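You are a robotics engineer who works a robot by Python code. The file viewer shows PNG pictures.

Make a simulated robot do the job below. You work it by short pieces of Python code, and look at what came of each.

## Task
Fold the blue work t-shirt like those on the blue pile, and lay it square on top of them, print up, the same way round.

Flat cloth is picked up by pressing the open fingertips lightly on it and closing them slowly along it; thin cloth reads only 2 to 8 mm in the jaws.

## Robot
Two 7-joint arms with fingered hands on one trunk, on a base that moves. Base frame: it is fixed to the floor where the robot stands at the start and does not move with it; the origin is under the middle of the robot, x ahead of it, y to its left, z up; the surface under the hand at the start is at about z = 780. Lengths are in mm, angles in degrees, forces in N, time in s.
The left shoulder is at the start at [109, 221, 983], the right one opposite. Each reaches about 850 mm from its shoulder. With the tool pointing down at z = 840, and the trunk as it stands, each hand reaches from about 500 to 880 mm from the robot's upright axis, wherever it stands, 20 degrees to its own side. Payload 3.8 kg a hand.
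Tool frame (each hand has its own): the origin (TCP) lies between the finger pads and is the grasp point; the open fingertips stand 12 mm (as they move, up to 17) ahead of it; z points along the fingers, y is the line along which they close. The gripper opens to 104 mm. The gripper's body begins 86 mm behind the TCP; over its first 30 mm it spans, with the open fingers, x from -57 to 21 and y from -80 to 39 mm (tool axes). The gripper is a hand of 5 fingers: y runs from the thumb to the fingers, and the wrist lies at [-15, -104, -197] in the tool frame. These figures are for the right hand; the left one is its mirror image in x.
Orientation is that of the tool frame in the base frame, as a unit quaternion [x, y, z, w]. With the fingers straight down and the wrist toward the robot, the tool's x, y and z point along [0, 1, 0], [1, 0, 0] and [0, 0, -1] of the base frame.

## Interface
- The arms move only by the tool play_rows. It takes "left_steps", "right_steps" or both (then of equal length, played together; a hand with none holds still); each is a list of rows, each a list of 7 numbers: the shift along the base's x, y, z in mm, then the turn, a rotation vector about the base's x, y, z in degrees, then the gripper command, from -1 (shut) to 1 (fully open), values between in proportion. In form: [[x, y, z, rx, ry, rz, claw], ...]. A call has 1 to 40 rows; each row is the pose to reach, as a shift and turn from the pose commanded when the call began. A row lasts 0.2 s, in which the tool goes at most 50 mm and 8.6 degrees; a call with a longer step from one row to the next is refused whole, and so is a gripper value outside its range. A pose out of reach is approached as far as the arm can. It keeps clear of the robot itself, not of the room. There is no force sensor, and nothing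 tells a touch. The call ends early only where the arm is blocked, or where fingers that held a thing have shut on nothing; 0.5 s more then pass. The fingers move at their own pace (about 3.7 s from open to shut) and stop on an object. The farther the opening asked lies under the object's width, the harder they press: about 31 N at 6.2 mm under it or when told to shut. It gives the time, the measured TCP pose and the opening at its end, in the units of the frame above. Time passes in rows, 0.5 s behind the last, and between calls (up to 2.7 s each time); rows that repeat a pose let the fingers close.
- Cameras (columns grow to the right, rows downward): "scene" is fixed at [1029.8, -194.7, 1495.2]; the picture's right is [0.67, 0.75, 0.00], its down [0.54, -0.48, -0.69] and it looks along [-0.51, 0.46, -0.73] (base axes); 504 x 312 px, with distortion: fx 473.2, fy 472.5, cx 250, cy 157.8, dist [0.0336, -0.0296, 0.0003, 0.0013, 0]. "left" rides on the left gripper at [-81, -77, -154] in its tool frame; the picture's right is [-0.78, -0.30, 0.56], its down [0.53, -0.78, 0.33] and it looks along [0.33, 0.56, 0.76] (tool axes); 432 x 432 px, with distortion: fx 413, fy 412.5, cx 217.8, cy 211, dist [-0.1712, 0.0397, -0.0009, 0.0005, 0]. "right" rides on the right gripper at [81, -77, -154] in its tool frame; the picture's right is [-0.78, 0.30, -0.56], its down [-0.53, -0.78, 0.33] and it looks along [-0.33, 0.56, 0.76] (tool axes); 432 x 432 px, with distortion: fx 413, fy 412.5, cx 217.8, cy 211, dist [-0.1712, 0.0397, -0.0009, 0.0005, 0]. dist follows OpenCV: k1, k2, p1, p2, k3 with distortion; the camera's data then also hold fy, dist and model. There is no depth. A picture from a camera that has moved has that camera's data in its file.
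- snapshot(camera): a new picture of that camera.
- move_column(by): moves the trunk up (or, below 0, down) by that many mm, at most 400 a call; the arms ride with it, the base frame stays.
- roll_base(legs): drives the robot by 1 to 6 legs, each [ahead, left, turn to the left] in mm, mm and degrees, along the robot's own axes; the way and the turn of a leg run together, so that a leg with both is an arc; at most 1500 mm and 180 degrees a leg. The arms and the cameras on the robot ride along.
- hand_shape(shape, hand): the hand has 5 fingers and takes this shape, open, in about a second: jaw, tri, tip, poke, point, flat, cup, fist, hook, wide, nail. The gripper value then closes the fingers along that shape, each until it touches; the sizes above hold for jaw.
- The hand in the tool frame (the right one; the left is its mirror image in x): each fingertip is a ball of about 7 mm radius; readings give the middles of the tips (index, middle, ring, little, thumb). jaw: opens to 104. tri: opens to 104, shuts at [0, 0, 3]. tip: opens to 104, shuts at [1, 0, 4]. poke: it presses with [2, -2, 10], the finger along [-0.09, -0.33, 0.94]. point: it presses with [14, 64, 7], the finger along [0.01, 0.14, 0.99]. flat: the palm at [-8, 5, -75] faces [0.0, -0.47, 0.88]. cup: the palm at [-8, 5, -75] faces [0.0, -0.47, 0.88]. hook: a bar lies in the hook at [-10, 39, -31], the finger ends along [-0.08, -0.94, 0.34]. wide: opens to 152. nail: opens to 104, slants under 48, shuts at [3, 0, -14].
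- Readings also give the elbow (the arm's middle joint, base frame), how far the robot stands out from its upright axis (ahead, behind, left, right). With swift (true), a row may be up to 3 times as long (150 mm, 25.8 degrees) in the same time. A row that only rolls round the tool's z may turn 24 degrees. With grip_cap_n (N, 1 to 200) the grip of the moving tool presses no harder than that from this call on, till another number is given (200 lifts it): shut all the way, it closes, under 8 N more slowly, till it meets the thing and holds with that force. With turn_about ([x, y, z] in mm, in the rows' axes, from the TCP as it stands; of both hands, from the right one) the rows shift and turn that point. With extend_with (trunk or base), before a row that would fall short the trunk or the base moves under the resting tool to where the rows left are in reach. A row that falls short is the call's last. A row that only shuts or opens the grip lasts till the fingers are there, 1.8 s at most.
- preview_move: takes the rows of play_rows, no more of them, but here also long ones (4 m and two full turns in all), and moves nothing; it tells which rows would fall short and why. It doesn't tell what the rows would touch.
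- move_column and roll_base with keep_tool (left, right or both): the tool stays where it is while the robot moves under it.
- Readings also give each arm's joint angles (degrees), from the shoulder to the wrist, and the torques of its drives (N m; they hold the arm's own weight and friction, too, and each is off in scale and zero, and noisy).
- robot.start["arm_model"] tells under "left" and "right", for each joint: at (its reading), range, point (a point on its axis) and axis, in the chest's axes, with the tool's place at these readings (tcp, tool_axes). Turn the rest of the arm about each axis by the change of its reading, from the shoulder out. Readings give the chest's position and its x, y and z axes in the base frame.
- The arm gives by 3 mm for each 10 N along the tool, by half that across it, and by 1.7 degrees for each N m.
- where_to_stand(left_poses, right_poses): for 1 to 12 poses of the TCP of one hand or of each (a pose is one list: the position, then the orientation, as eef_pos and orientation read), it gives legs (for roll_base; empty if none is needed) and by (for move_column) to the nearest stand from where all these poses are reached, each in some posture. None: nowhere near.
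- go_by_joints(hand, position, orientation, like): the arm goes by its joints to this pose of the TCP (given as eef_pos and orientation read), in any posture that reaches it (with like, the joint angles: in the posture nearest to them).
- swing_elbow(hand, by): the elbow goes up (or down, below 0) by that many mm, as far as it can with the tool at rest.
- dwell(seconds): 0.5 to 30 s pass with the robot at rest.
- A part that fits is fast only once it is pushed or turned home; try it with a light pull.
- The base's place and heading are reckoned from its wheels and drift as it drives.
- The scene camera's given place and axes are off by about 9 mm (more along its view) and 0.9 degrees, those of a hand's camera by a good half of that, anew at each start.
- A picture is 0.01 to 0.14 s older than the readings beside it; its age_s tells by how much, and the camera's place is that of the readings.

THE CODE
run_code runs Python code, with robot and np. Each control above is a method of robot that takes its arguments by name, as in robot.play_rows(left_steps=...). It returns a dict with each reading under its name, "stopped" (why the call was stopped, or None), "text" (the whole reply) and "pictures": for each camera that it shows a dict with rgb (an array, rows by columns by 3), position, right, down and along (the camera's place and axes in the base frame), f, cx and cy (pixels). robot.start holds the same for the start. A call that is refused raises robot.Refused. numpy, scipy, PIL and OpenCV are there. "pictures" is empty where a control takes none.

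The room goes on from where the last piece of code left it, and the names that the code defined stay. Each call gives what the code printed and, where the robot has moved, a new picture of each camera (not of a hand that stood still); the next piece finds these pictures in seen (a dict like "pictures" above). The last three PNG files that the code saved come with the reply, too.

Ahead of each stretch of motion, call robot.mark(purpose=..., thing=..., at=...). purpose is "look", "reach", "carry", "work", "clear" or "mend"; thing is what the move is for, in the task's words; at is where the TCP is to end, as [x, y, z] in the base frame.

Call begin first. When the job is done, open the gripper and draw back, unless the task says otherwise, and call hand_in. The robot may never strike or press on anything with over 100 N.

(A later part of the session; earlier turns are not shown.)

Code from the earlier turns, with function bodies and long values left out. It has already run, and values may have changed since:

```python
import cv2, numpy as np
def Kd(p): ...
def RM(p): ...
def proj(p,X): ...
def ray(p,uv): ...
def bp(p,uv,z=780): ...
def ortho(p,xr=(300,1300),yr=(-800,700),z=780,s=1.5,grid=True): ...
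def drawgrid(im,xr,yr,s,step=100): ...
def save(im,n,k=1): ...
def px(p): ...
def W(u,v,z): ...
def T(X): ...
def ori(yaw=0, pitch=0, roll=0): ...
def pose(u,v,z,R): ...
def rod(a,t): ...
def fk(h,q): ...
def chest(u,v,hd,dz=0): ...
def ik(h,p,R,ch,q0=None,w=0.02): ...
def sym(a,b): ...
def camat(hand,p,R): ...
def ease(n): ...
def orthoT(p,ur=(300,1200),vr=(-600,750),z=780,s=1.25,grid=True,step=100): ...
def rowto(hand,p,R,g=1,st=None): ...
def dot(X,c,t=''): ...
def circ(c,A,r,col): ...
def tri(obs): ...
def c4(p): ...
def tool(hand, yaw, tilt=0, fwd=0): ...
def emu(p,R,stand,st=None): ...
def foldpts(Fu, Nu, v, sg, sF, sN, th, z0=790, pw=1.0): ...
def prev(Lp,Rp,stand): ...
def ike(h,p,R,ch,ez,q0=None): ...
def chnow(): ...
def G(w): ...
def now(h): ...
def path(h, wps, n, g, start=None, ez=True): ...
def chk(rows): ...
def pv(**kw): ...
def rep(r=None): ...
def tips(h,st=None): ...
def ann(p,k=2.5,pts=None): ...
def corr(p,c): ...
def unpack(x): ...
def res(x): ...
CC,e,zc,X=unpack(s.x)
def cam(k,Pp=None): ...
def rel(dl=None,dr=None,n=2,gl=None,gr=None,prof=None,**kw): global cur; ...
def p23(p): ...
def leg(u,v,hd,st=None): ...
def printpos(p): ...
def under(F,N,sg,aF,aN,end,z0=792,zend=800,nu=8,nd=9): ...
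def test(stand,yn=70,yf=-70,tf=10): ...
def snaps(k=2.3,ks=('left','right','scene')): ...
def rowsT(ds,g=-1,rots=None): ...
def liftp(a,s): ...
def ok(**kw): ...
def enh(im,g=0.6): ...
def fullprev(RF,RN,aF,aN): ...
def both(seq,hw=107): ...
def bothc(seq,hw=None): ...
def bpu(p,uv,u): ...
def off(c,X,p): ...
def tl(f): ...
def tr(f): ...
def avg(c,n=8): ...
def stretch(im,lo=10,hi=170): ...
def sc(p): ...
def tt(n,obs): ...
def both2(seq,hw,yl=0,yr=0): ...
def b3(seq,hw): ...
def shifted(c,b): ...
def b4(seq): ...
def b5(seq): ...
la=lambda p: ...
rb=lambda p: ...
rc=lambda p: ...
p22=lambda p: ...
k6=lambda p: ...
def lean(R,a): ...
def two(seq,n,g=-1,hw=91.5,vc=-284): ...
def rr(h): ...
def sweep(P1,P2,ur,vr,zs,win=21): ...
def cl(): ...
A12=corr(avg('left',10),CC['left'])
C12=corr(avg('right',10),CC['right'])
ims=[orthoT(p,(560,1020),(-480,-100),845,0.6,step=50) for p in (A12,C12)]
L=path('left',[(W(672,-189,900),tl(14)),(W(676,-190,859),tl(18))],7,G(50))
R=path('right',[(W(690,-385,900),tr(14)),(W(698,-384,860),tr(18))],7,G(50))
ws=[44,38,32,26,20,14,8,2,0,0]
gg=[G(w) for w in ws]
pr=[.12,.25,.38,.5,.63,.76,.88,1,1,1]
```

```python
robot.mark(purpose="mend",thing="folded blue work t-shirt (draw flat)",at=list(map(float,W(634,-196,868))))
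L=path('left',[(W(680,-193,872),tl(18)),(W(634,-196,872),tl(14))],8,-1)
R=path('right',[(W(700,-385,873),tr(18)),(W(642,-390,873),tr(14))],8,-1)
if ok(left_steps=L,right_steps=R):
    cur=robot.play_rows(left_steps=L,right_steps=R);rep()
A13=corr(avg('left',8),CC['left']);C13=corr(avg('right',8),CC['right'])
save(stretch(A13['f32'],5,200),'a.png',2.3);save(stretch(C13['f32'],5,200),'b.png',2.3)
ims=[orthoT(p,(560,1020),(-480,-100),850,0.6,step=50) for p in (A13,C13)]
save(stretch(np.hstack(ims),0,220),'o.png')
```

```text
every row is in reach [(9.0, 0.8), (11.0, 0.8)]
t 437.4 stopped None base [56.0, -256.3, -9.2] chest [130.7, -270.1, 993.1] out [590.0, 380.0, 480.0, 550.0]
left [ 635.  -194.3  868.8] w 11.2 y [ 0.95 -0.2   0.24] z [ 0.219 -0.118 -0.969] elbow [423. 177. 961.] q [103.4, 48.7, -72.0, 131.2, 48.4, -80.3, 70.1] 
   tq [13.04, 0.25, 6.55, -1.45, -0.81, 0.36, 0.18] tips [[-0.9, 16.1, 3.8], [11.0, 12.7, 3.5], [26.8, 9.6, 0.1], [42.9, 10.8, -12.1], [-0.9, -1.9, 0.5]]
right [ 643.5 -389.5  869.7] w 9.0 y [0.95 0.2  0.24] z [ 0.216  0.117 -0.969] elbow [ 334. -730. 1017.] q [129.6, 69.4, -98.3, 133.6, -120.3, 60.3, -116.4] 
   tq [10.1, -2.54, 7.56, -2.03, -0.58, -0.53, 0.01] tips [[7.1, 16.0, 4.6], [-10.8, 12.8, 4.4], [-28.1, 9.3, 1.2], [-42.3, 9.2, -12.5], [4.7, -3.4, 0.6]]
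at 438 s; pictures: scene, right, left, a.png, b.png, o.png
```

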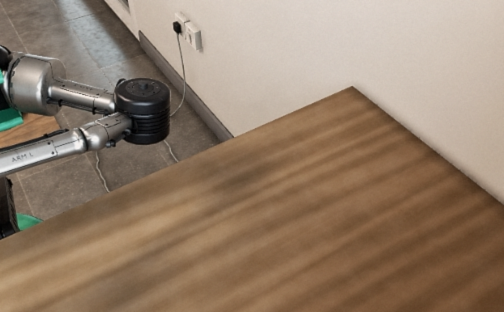

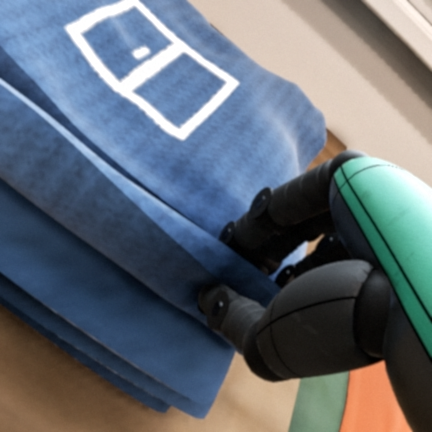

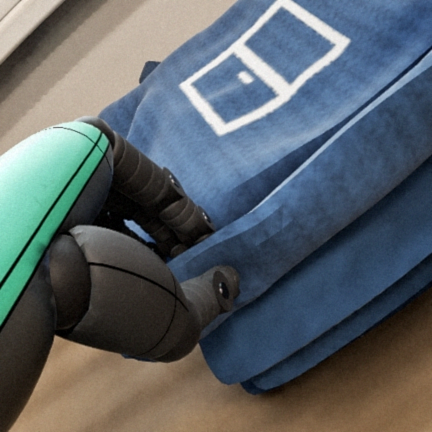

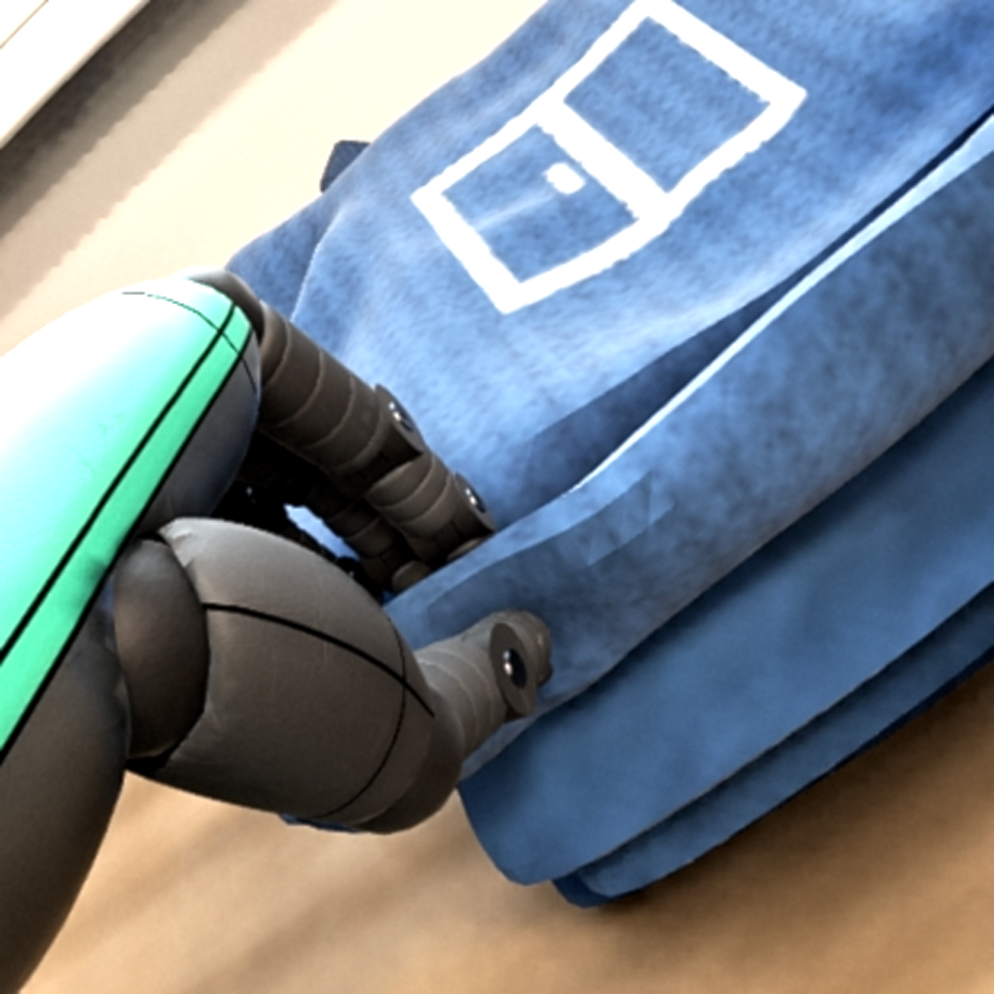

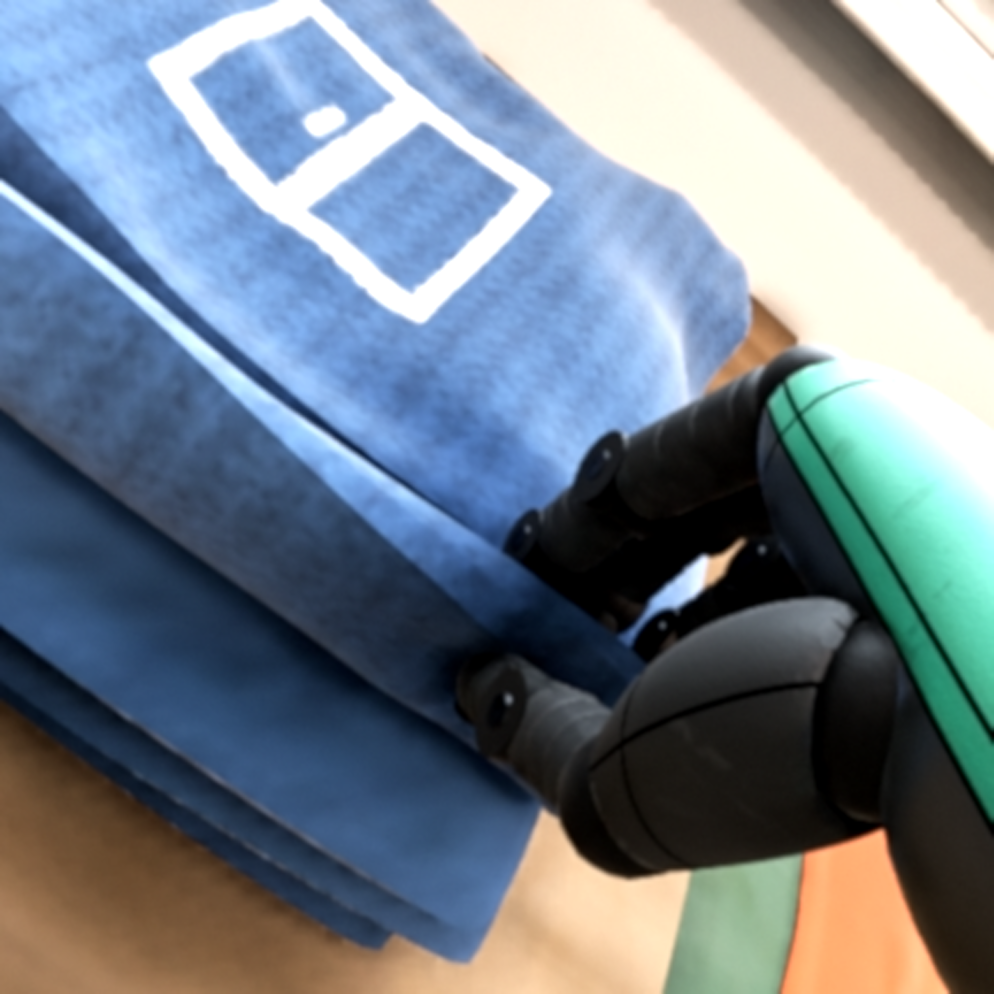

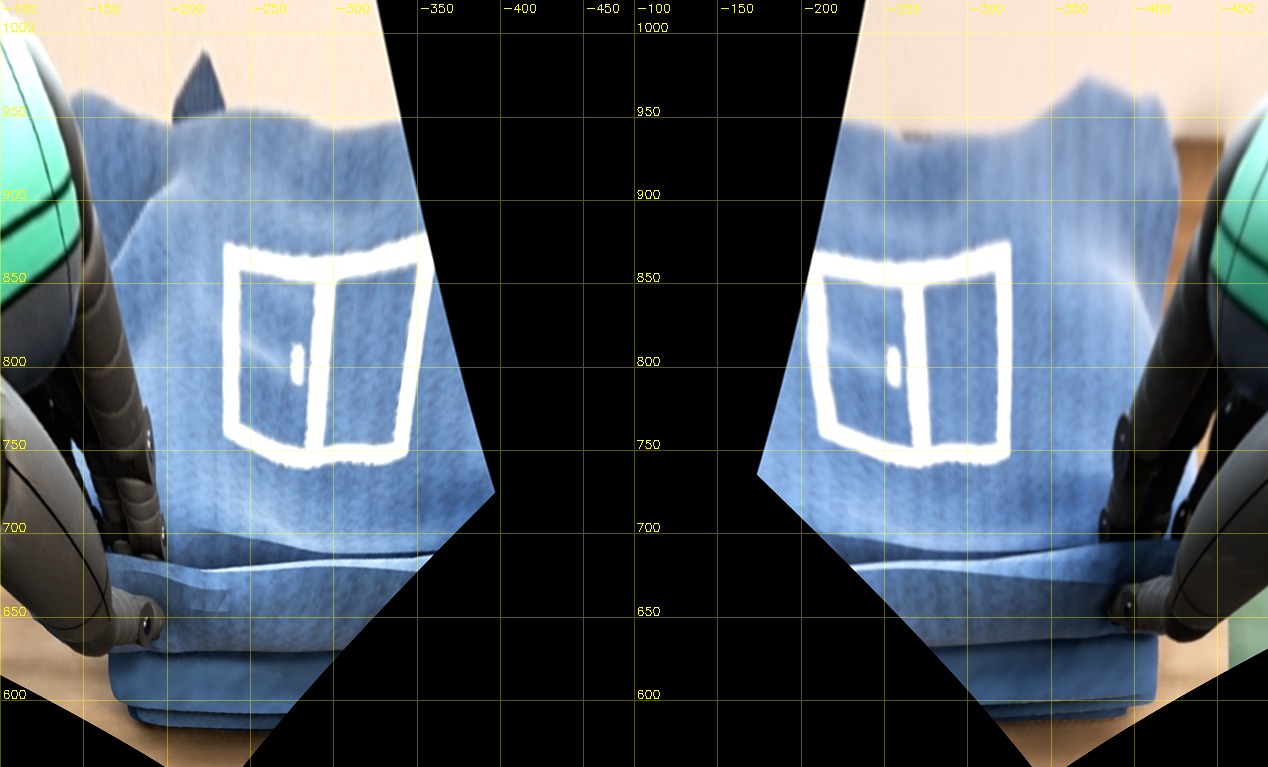

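```python
robot.mark(purpose="clear",thing="folded blue work t-shirt",at=list(map(float,W(600,-160,1060))))
seq=[(633,866,17,0),(631,862,20,0),(627,861,21,12),(623,861,21,18),(619,862,21,24),(614,863,21,30),(609,866,21,36),(603,873,20,42),(598,888,18,46)]
L=[rowto('left',W(u,-196,z),tl(f),G(w)) for u,z,f,w in seq];R=[rowto('right',W(u+8,-390,z+1),tr(f),G(w)) for u,z,f,w in seq]
if ok(left_steps=L,right_steps=R):
    cur=robot.play_rows(left_steps=L,right_steps=R)
    L=path('left',[(W(600,-185,950),tl(10)),(W(630,-160,1050),tl(0))],6,G(50))
    R=path('right',[(W(606,-400,950),tr(10)),(W(630,-420,1050),tr(0))],6,G(50))
    if ok(left_steps=L,right_steps=R):
        cur=robot.play_rows(left_steps=L,right_steps=R)
rep()
A14=corr(avg('left',10),CC['left']);C14=corr(avg('right',10),CC['right'])
save(stretch(A14['f32'],5,200),'a.png',2.3);save(stretch(C14['f32'],5,200),'b.png',2.3)
ims=[orthoT(p,(560,1020),(-480,-100),850,0.6,step=50) for p in (A14,C14)]
save(stretch(np.hstack(ims),0,220),'o.png')
```

```text
every row is in reach [(16.0, 3.1), (16.0, 3.3)]
every row is in reach [(35.0, 3.7), (34.0, 3.8)]
t 441.6 stopped None base [56.0, -256.3, -9.2] chest [130.8, -270.1, 993.3] out [600.0, 380.0, 460.0, 520.0]
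left [ 630.5 -160.6 1050.6] w 49.3 y [ 0.97 -0.23 -0.  ] z [-0.018 -0.069 -0.997] elbow [ 444.  138. 1049.] q [123.7, 38.6, -58.0, 103.9, 82.1, -100.9, 51.2] 
   tq [14.05, -0.07, 5.96, -2.77, -0.53, 0.52, 0.16] tips [[-6.1, 30.7, 4.4], [10.7, 31.8, 4.4], [27.0, 33.1, 0.6], [43.3, 35.4, -13.2], [0.7, -32.5, 3.0]]
right [ 630.3 -420.6 1050. ] w 49.0 y [ 0.97  0.23 -0.  ] z [-0.019  0.065 -0.998] elbow [ 355. -697. 1088.] q [147.1, 57.6, -86.3, 106.1, -81.3, 85.9, -139.7] 
   tq [10.94, -2.81, 6.56, -3.0, -0.53, -0.94, 0.11] tips [[5.9, 31.4, 3.8], [-10.6, 32.2, 4.4], [-28.4, 32.1, 1.4], [-42.7, 35.0, -12.1], [-0.3, -33.3, 2.8]]
at 442 s; pictures: scene, right, left, a.png, b.png, o.png
```

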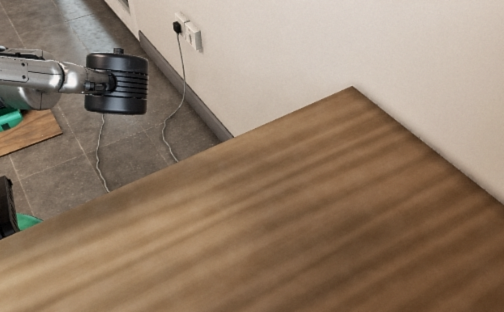

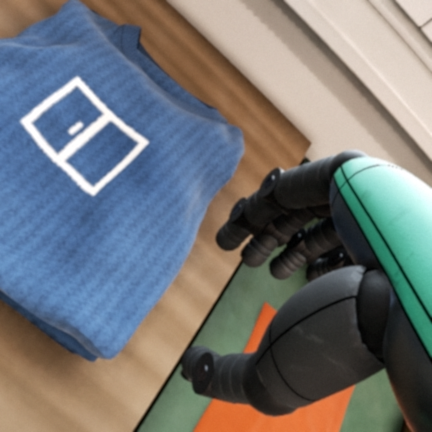

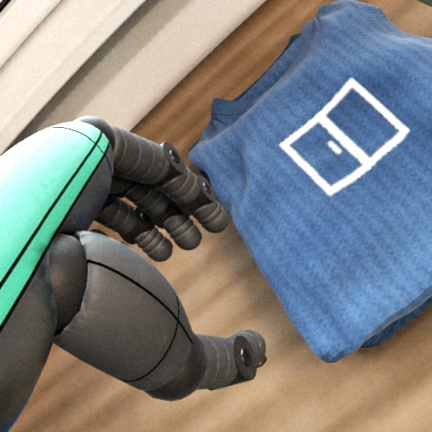

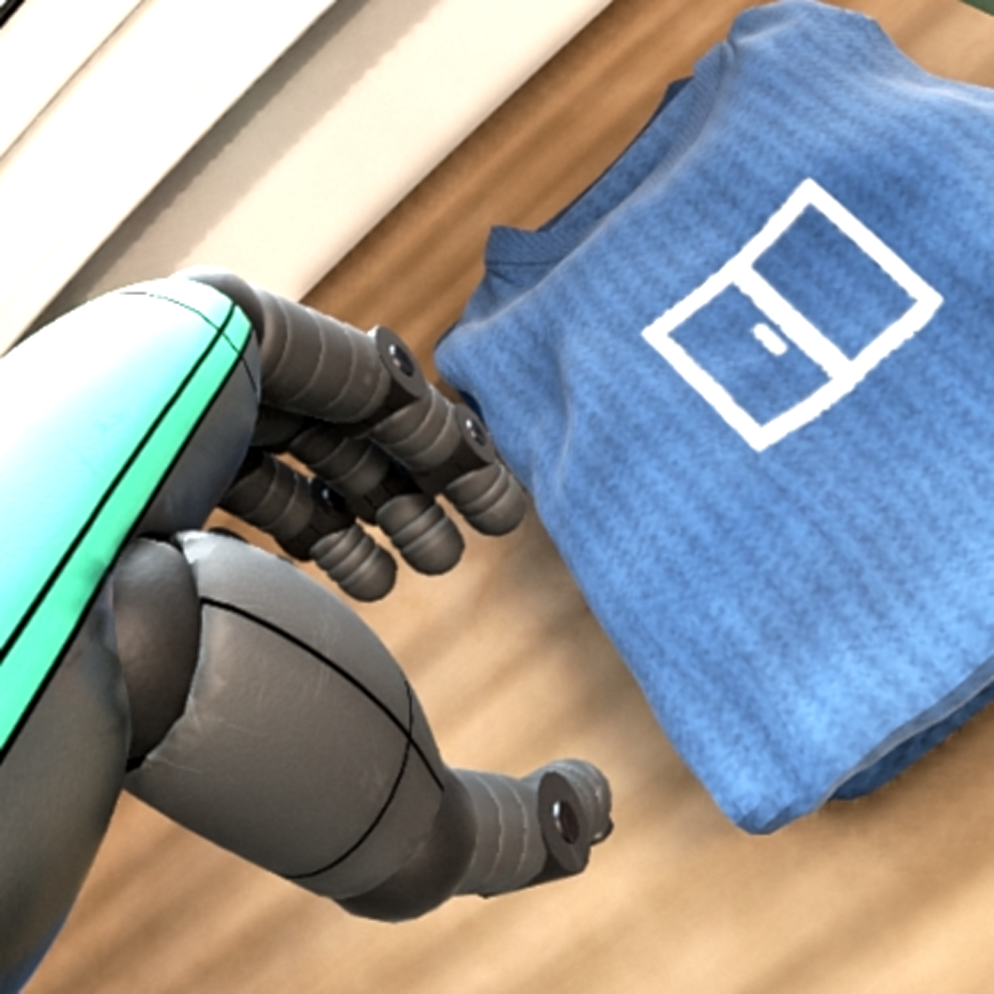

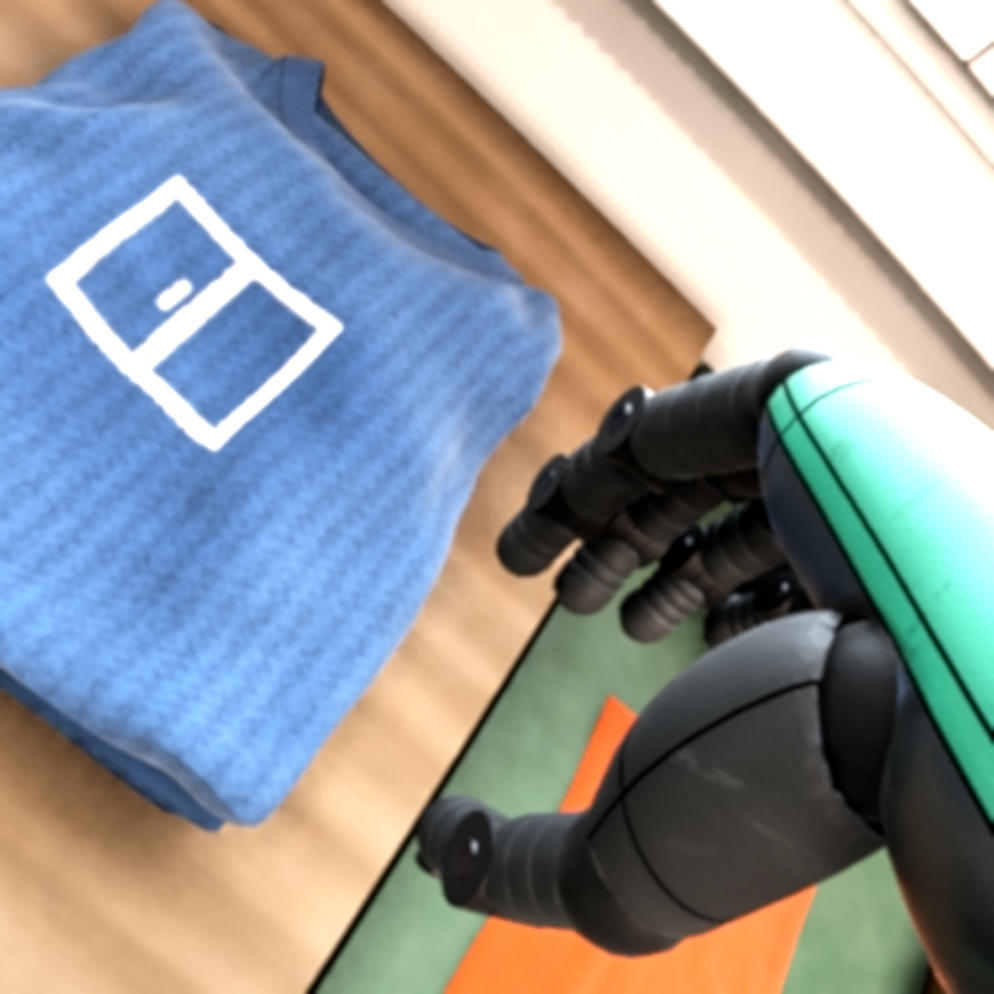

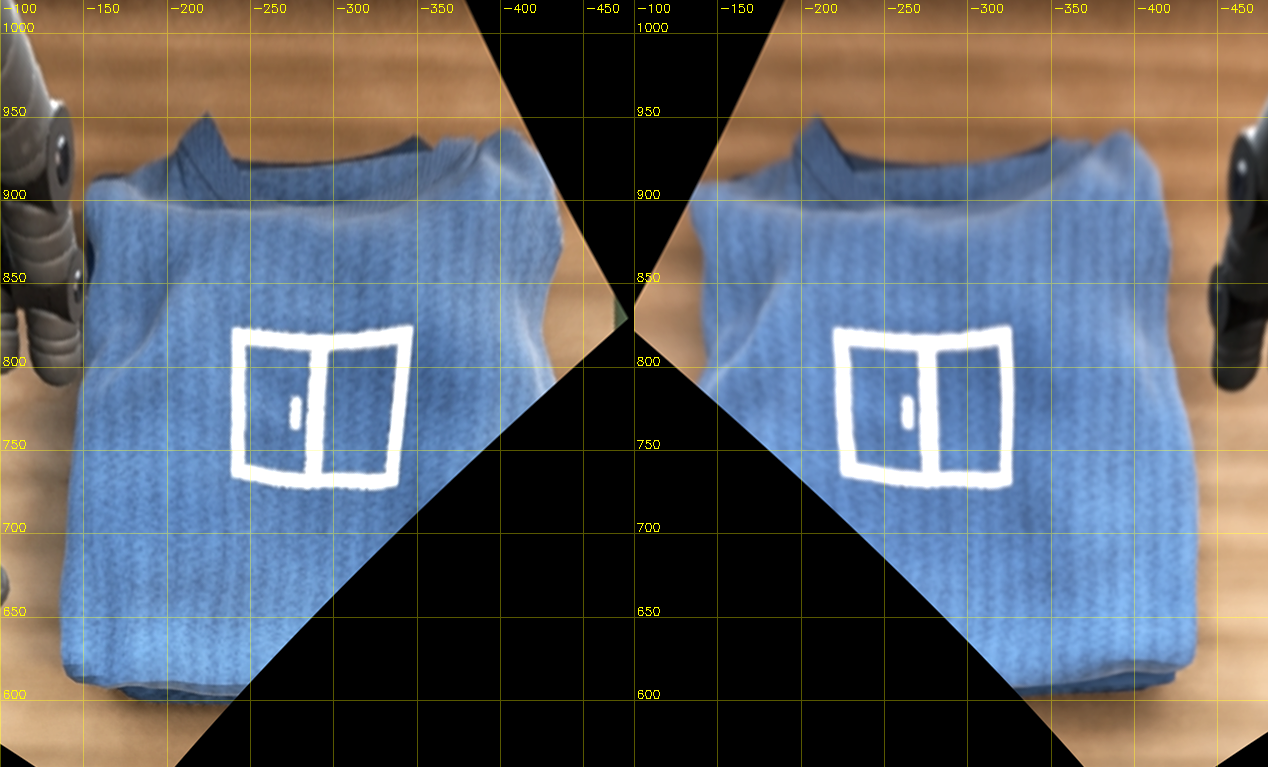

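```python
A14=corr(avg('left',20),CC['left']);C14=corr(avg('right',20),CC['right'])
print(T(A14['position']),T(C14['position']))
k=2.3
for n_,a_,c_ in [('print TL',(641,333),(179,174)),('print TR',(809,178),(344,327)),('print BL',(759,452),(45,277)),('print BR',(944,300),(215,452)),('tip L',(492,226),(323,61)),('pile tip R',(671,82),(497,250))]:
    tt(n_,[(A14,(a_[0]/k-.3,a_[1]/k-.3)),(C14,(c_[0]/k-.3,c_[1]/k-.3))])
Zm,Sx=sweep(A14,C14,(640,1080),(-440,-130),np.arange(760,930,2.),win=41)
print('    ',' '.join('%9d'%v for v in range(-160,-421,-26)))
for u in range(1060,659,-20):
    r=min(int((1080-u)/.5),Zm.shape[0]-1)
    print('%4d'%u,' '.join('%4.0f(%.1f)'%(Zm[r,int((-130-v)/.5)],Sx[r,int((-130-v)/.5)]) for v in range(-160,-421,-26)))
save(stretch(A14['f32'][0:200,170:400],10,190),'a.png',5);save(stretch(C14['f32'][0:220,40:270],10,190),'b.png',5)
```

```text
[ 539.21458656 -208.14091208 1208.44521604] [ 541.81502604 -363.25936617 1210.46729142]
print TL [ 791.8 -235.8  890.3] [[-0.2, -0.3], [-0.2, 0.3]]
print TR [ 789.9 -330.7  893.5] [[-0.2, -0.2], [-0.2, 0.3]]
print BL [ 717.5 -236.1  881.3] [[-0.6, -0.7], [-0.6, 0.7]]
print BR [ 715.9 -329.3  874.7] [[-0.4, -0.4], [-0.4, 0.5]]
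tip L [ 915.5 -222.8  881.7] [[0.1, 0.1], [0.1, -0.1]]
pile tip R [ 945.5 -352.1  843.2] [[0.3, 0.3], [0.3, -0.3]]
          -160      -186      -212      -238      -264      -290      -316      -342      -368      -394      -420
1060  776(0.6)  800(0.7)  834(0.8)  844(0.8)  850(0.8)  850(0.8)  850(0.8)  792(0.8)  792(0.8)  792(0.7)  772(0.5)
1040  792(0.6)  800(0.8)  802(0.8)  856(0.9)  864(0.9)  864(0.9)  862(0.9)  802(0.8)  802(0.9)  802(0.8)  782(0.4)
1020  800(0.5)  814(0.7)  858(0.8)  866(0.9)  876(0.9)  878(0.9)  874(0.9)  870(0.8)  816(0.8)  806(0.7)  802(0.4)
1000  810(0.5)  828(0.6)  872(0.8)  878(0.9)  888(0.9)  892(0.9)  886(0.9)  882(0.8)  834(0.8)  818(0.6)  810(0.3)
 980  820(0.5)  840(0.5)  880(0.8)  888(0.9)  900(0.9)  904(0.9)  898(0.9)  894(0.8)  848(0.8)  834(0.4)  810(0.1)
 960  834(0.4)  856(0.4)  890(0.6)  900(0.9)  908(0.9)  916(1.0)  908(0.9)  902(0.9)  852(0.7)  770(0.4)  798(0.3)
 940  846(0.5)  772(0.4)  878(0.5)  910(0.9)  918(0.9)  926(1.0)  920(0.9)  912(0.9)  868(0.7)  774(0.5)  780(0.3)
 920  858(0.6)  862(0.6)  880(0.5)  926(0.9)  928(0.9)  928(1.0)  928(0.9)  920(0.8)  876(0.8)  874(0.6)  814(0.3)
 900  868(0.7)  868(0.7)  876(0.4)  928(0.7)  928(0.8)  928(0.9)  928(0.8)  876(0.7)  880(0.7)  880(0.8)  780(0.3)
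 880  876(0.6)  872(0.6)  874(0.7)  876(0.8)  874(0.9)  876(0.9)  876(0.7)  840(0.6)  842(0.5)  846(0.5)  780(0.3)
 860  884(0.6)  888(0.4)  872(0.6)  872(0.7)  896(0.7)  898(0.7)  870(0.6)  870(0.6)  872(0.6)  844(0.6)  810(0.3)
 840  882(0.7)  890(0.6)  892(0.7)  894(0.8)  894(0.8)  894(0.8)  896(0.7)  896(0.8)  896(0.8)  868(0.6)  870(0.5)
 820  882(0.4)  884(0.4)  892(0.7)  894(0.9)  892(0.9)  892(0.8)  896(0.8)  896(0.9)  894(0.7)  866(0.6)  864(0.7)
 800  794(0.3)  830(0.4)  894(0.7)  890(0.9)  888(0.9)  886(0.9)  892(0.9)  894(0.8)  892(0.7)  838(0.4)  862(0.8)
 780  872(0.4)  894(0.3)  894(0.7)  888(0.9)  884(0.9)  882(0.9)  888(0.9)  890(0.7)  894(0.8)  868(0.5)  898(0.1)
 760  760(-0.0)  890(0.4)  890(0.8)  886(0.9)  878(0.9)  878(0.9)  882(0.8)  884(0.7)  894(0.8)  866(0.3)  760(-0.0)
 740  760(0.0)  760(-0.0)  888(0.6)  884(0.8)  878(0.8)  876(0.9)  878(0.8)  880(0.7)  890(0.5)  760(0.0)  760(-0.0)
 720  760(0.0)  760(-0.0)  760(-0.0)  882(0.8)  870(0.8)  872(0.9)  876(0.8)  878(0.7)  760(-0.0)  760(0.0)  760(0.0)
 700  760(-0.0)  760(-0.0)  760(-0.0)  890(0.1)  868(0.7)  866(0.8)  868(0.6)  760(-0.0)  760(-0.0)  760(0.0)  760(0.0)
 680  760(0.0)  760(-0.0)  760(0.0)  760(-0.0)  840(0.3)  864(0.5)  920(0.2)  760(0.0)  760(-0.0)  760(0.0)  760(0.0)
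 660  760(0.0)  760(0.0)  760(0.0)  760(-0.0)  760(-0.0)  862(0.3)  760(-0.0)  760(0.0)  760(0.0)  760(0.0)  760(0.0)
at 442 s; pictures: a.png, b.png
```

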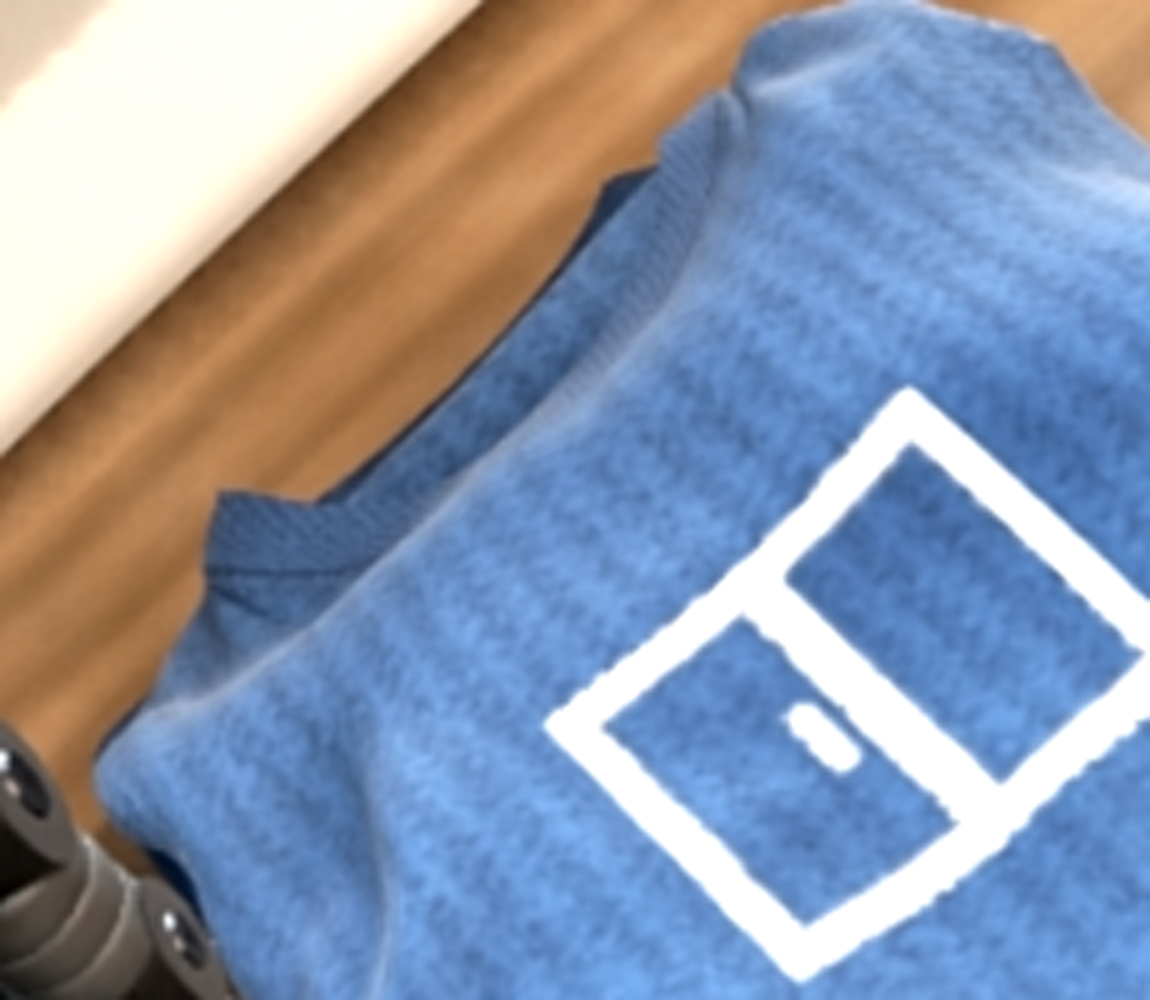

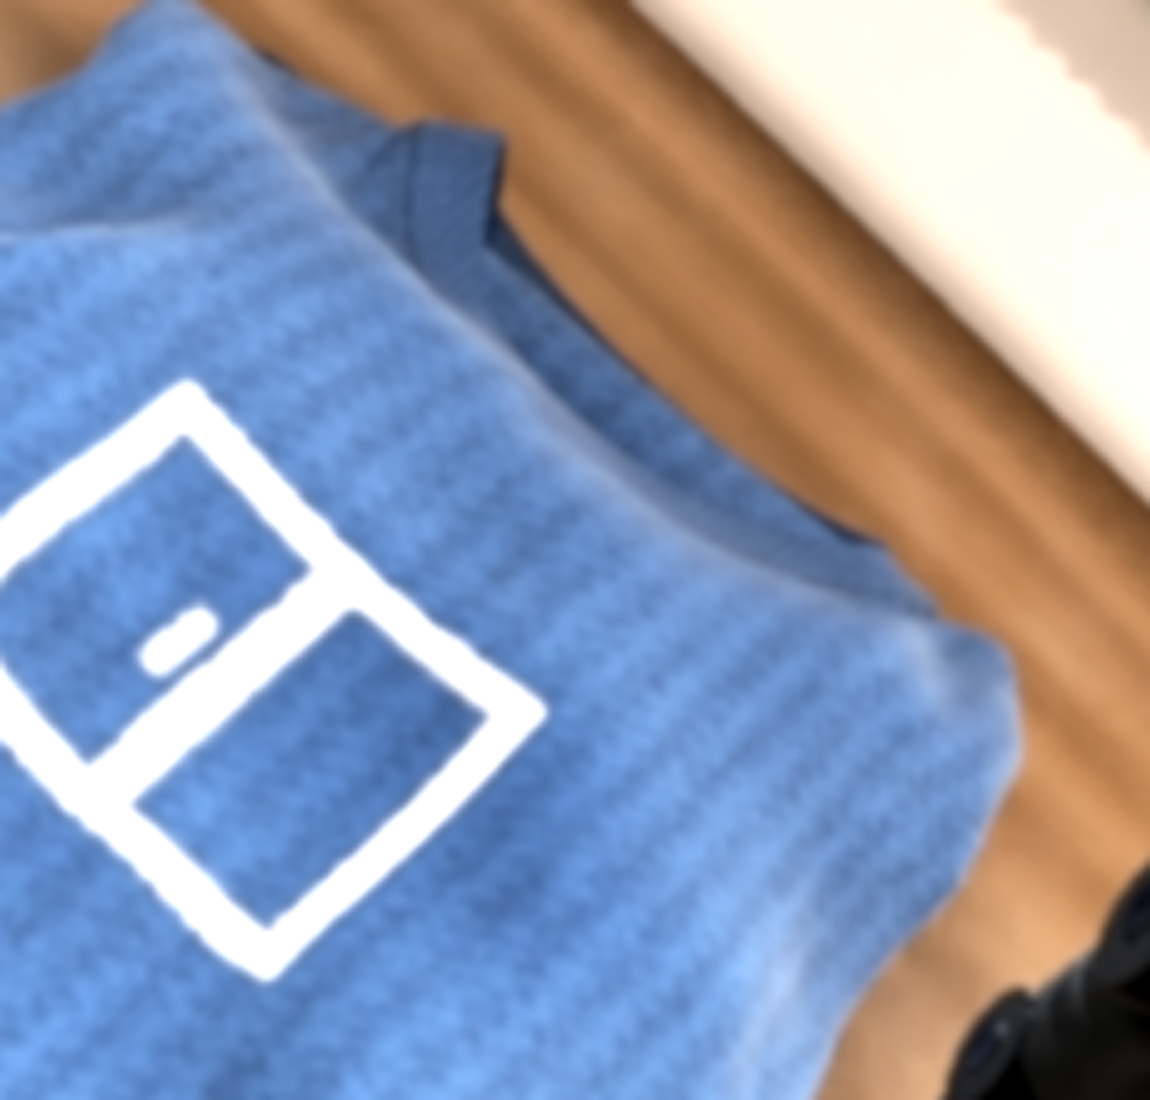

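```python
robot.mark(purpose="look",thing="collar end of the folded blue work t-shirt",at=list(map(float,W(860,-190,965))))
L=path('left',[(W(860,-185,965),tl(-10))],8,G(40))
R=path('right',[(W(862,-388,965),tr(-10))],8,G(40))
if ok(left_steps=L,right_steps=R):
    cur=robot.play_rows(left_steps=L,right_steps=R);rep()
A15=corr(avg('left',12),CC['left']);C15=corr(avg('right',12),CC['right'])
save(stretch(A15['f32'],5,180),'a.png',2.3);save(stretch(C15['f32'],5,180),'b.png',2.3)
ims=[orthoT(p,(720,1020),(-480,-100),850,0.6,step=50) for p in (A15,C15)]
save(stretch(np.hstack(ims),0,200),'o.png')
```

```text
left hand would fall short: row 8 (row 8: the arm is stretched; short by 10.0 mm and 0.0 degrees; no clear posture reaches the last pose from here; it does with the base 100.0 mm ahead and 0.0 to the left; it does with the tool turned by [-6.0, -14.0, 1.0] degrees about the base axes; with extend_wi | right hand would fall short: row 8 (row 8: joint 7 at its end (1 is at the shoulder); short by 11.0 mm and 1.0 degrees; another posture of the arm reaches the last pose; with extend_with the robot looks for a place from which the rows are in reach) [(38.0, 1.5), (38.0, 1.5)]
at 442 s; pictures: scene, a.png, b.png, o.png
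```

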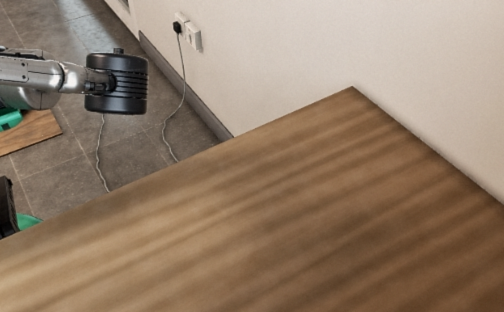

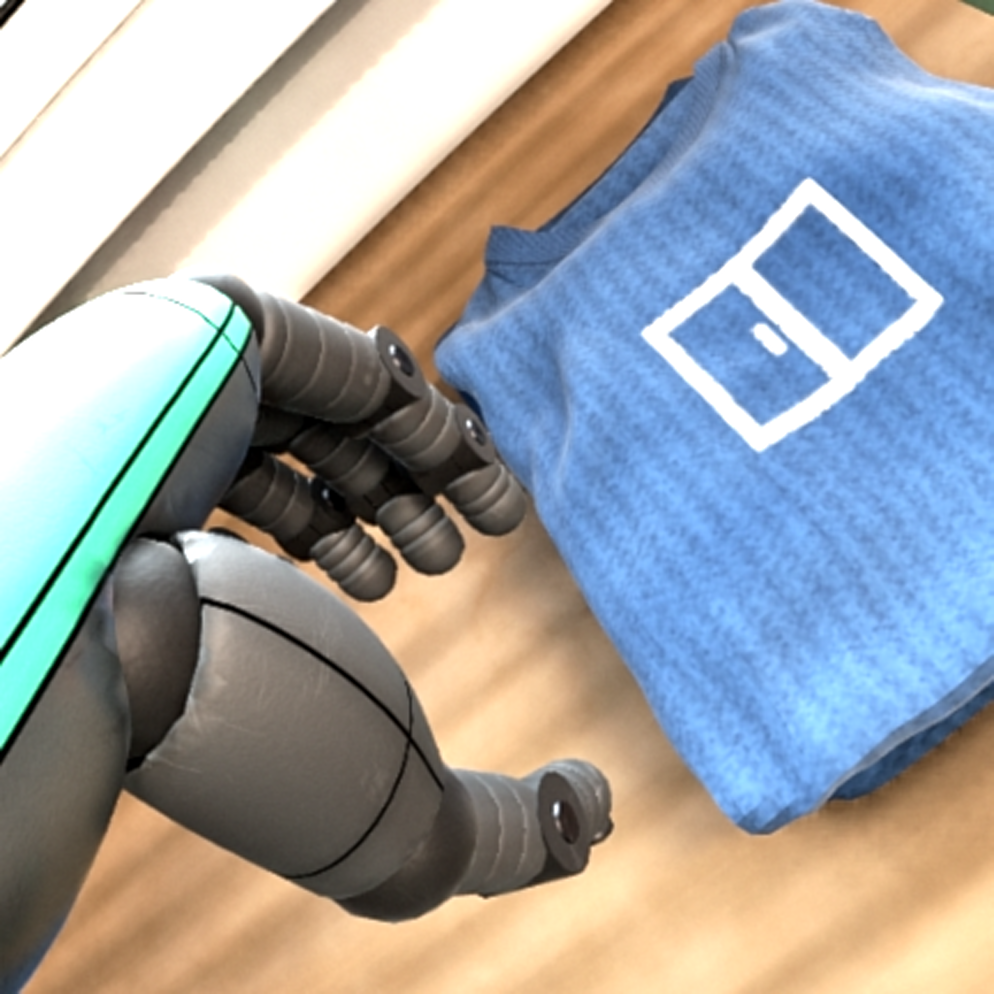

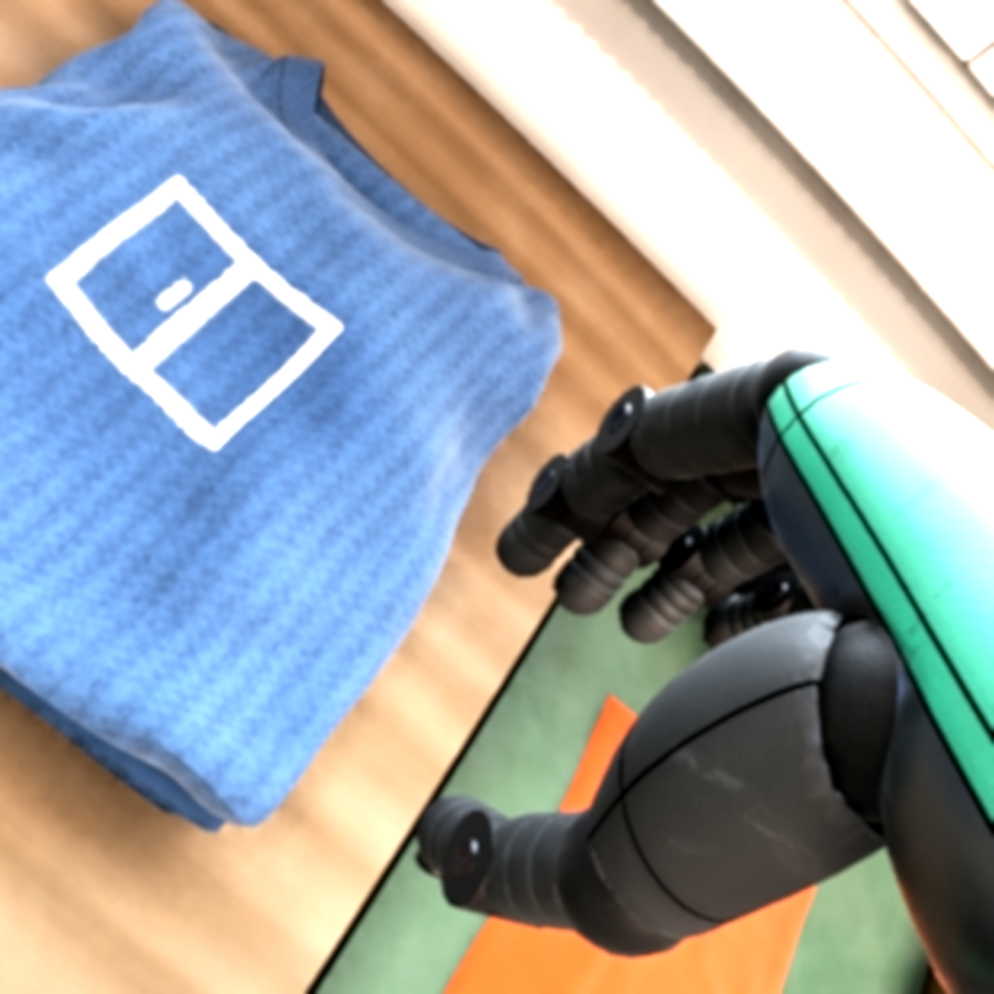

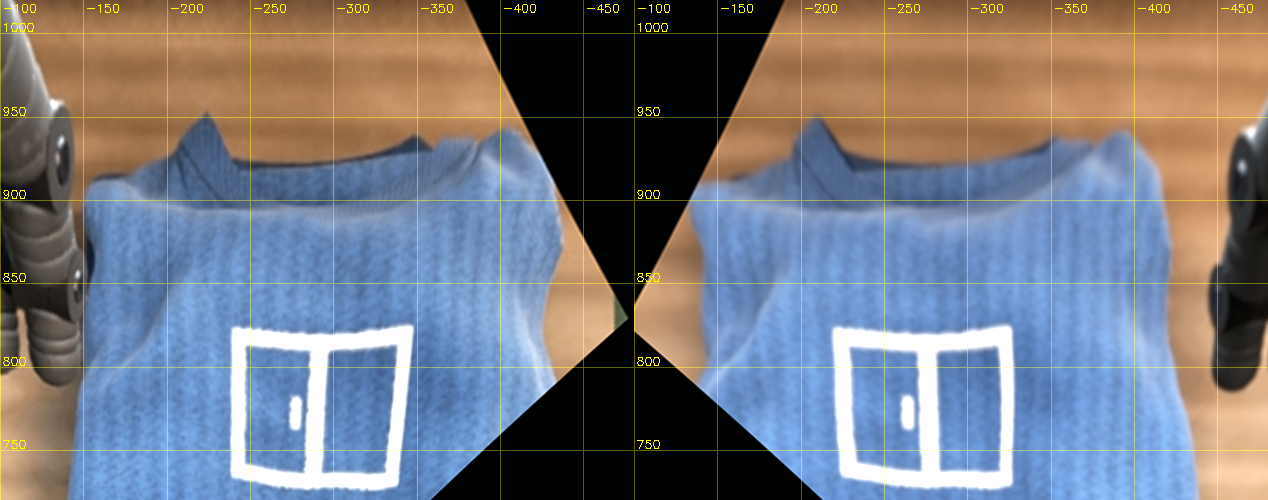

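```python
robot.mark(purpose="look",thing="collar end of the folded blue work t-shirt",at=list(map(float,W(875,-190,940))))
L=path('left',[(W(875,-190,940),tl(0))],8,G(36))
R=path('right',[(W(877,-382,940),tool('right',16,-4,0))],8,G(36))
if ok(left_steps=L,right_steps=R):
    cur=robot.play_rows(left_steps=L,right_steps=R);rep()
    A15=corr(avg('left',12),CC['left']);C15=corr(avg('right',12),CC['right'])
    save(stretch(A15['f32'],5,180),'a.png',2.3);save(stretch(C15['f32'],5,180),'b.png',2.3)
    ims=[orthoT(p,(720,1020),(-480,-100),850,0.6,step=50) for p in (A15,C15)]
    save(stretch(np.hstack(ims),0,200),'o.png')
```

```text
every row is in reach [(42.0, 0.0), (42.0, 0.4)]
t 443.9 stopped None base [56.0, -256.3, -9.2] chest [130.3, -270.0, 993.4] out [840.0, 380.0, 360.0, 360.0]
left [ 874.6 -189.3  940.2] w 34.9 y [ 0.97 -0.22 -0.  ] z [-0.016 -0.07  -0.997] elbow [ 498.   -3. 1028.] q [118.2, 9.4, -68.6, 41.1, 69.6, -74.0, 19.0] 
   tq [20.09, 0.47, 4.39, 0.88, -0.23, 0.92, 0.24] tips [[-6.3, 24.4, 3.8], [11.1, 24.8, 4.0], [27.2, 25.3, -0.2], [42.9, 28.2, -12.5], [0.0, -25.6, 3.0]]
right [ 877.  -382.   939.8] w 36.7 y [0.96 0.27 0.  ] z [-0.019  0.071 -0.997] elbow [ 483. -544. 1053.] q [125.6, 21.2, -89.2, 45.1, -86.9, 66.9, -169.2] 
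   tq [18.67, -0.44, 5.33, -0.68, -0.07, -1.01, 0.04] tips [[5.3, 25.0, 4.1], [-11.0, 24.5, 3.6], [-27.2, 26.0, 1.3], [-42.9, 28.0, -12.5], [0.4, -26.0, 3.1]]
at 444 s; pictures: scene, right, left, a.png, b.png, o.png
```

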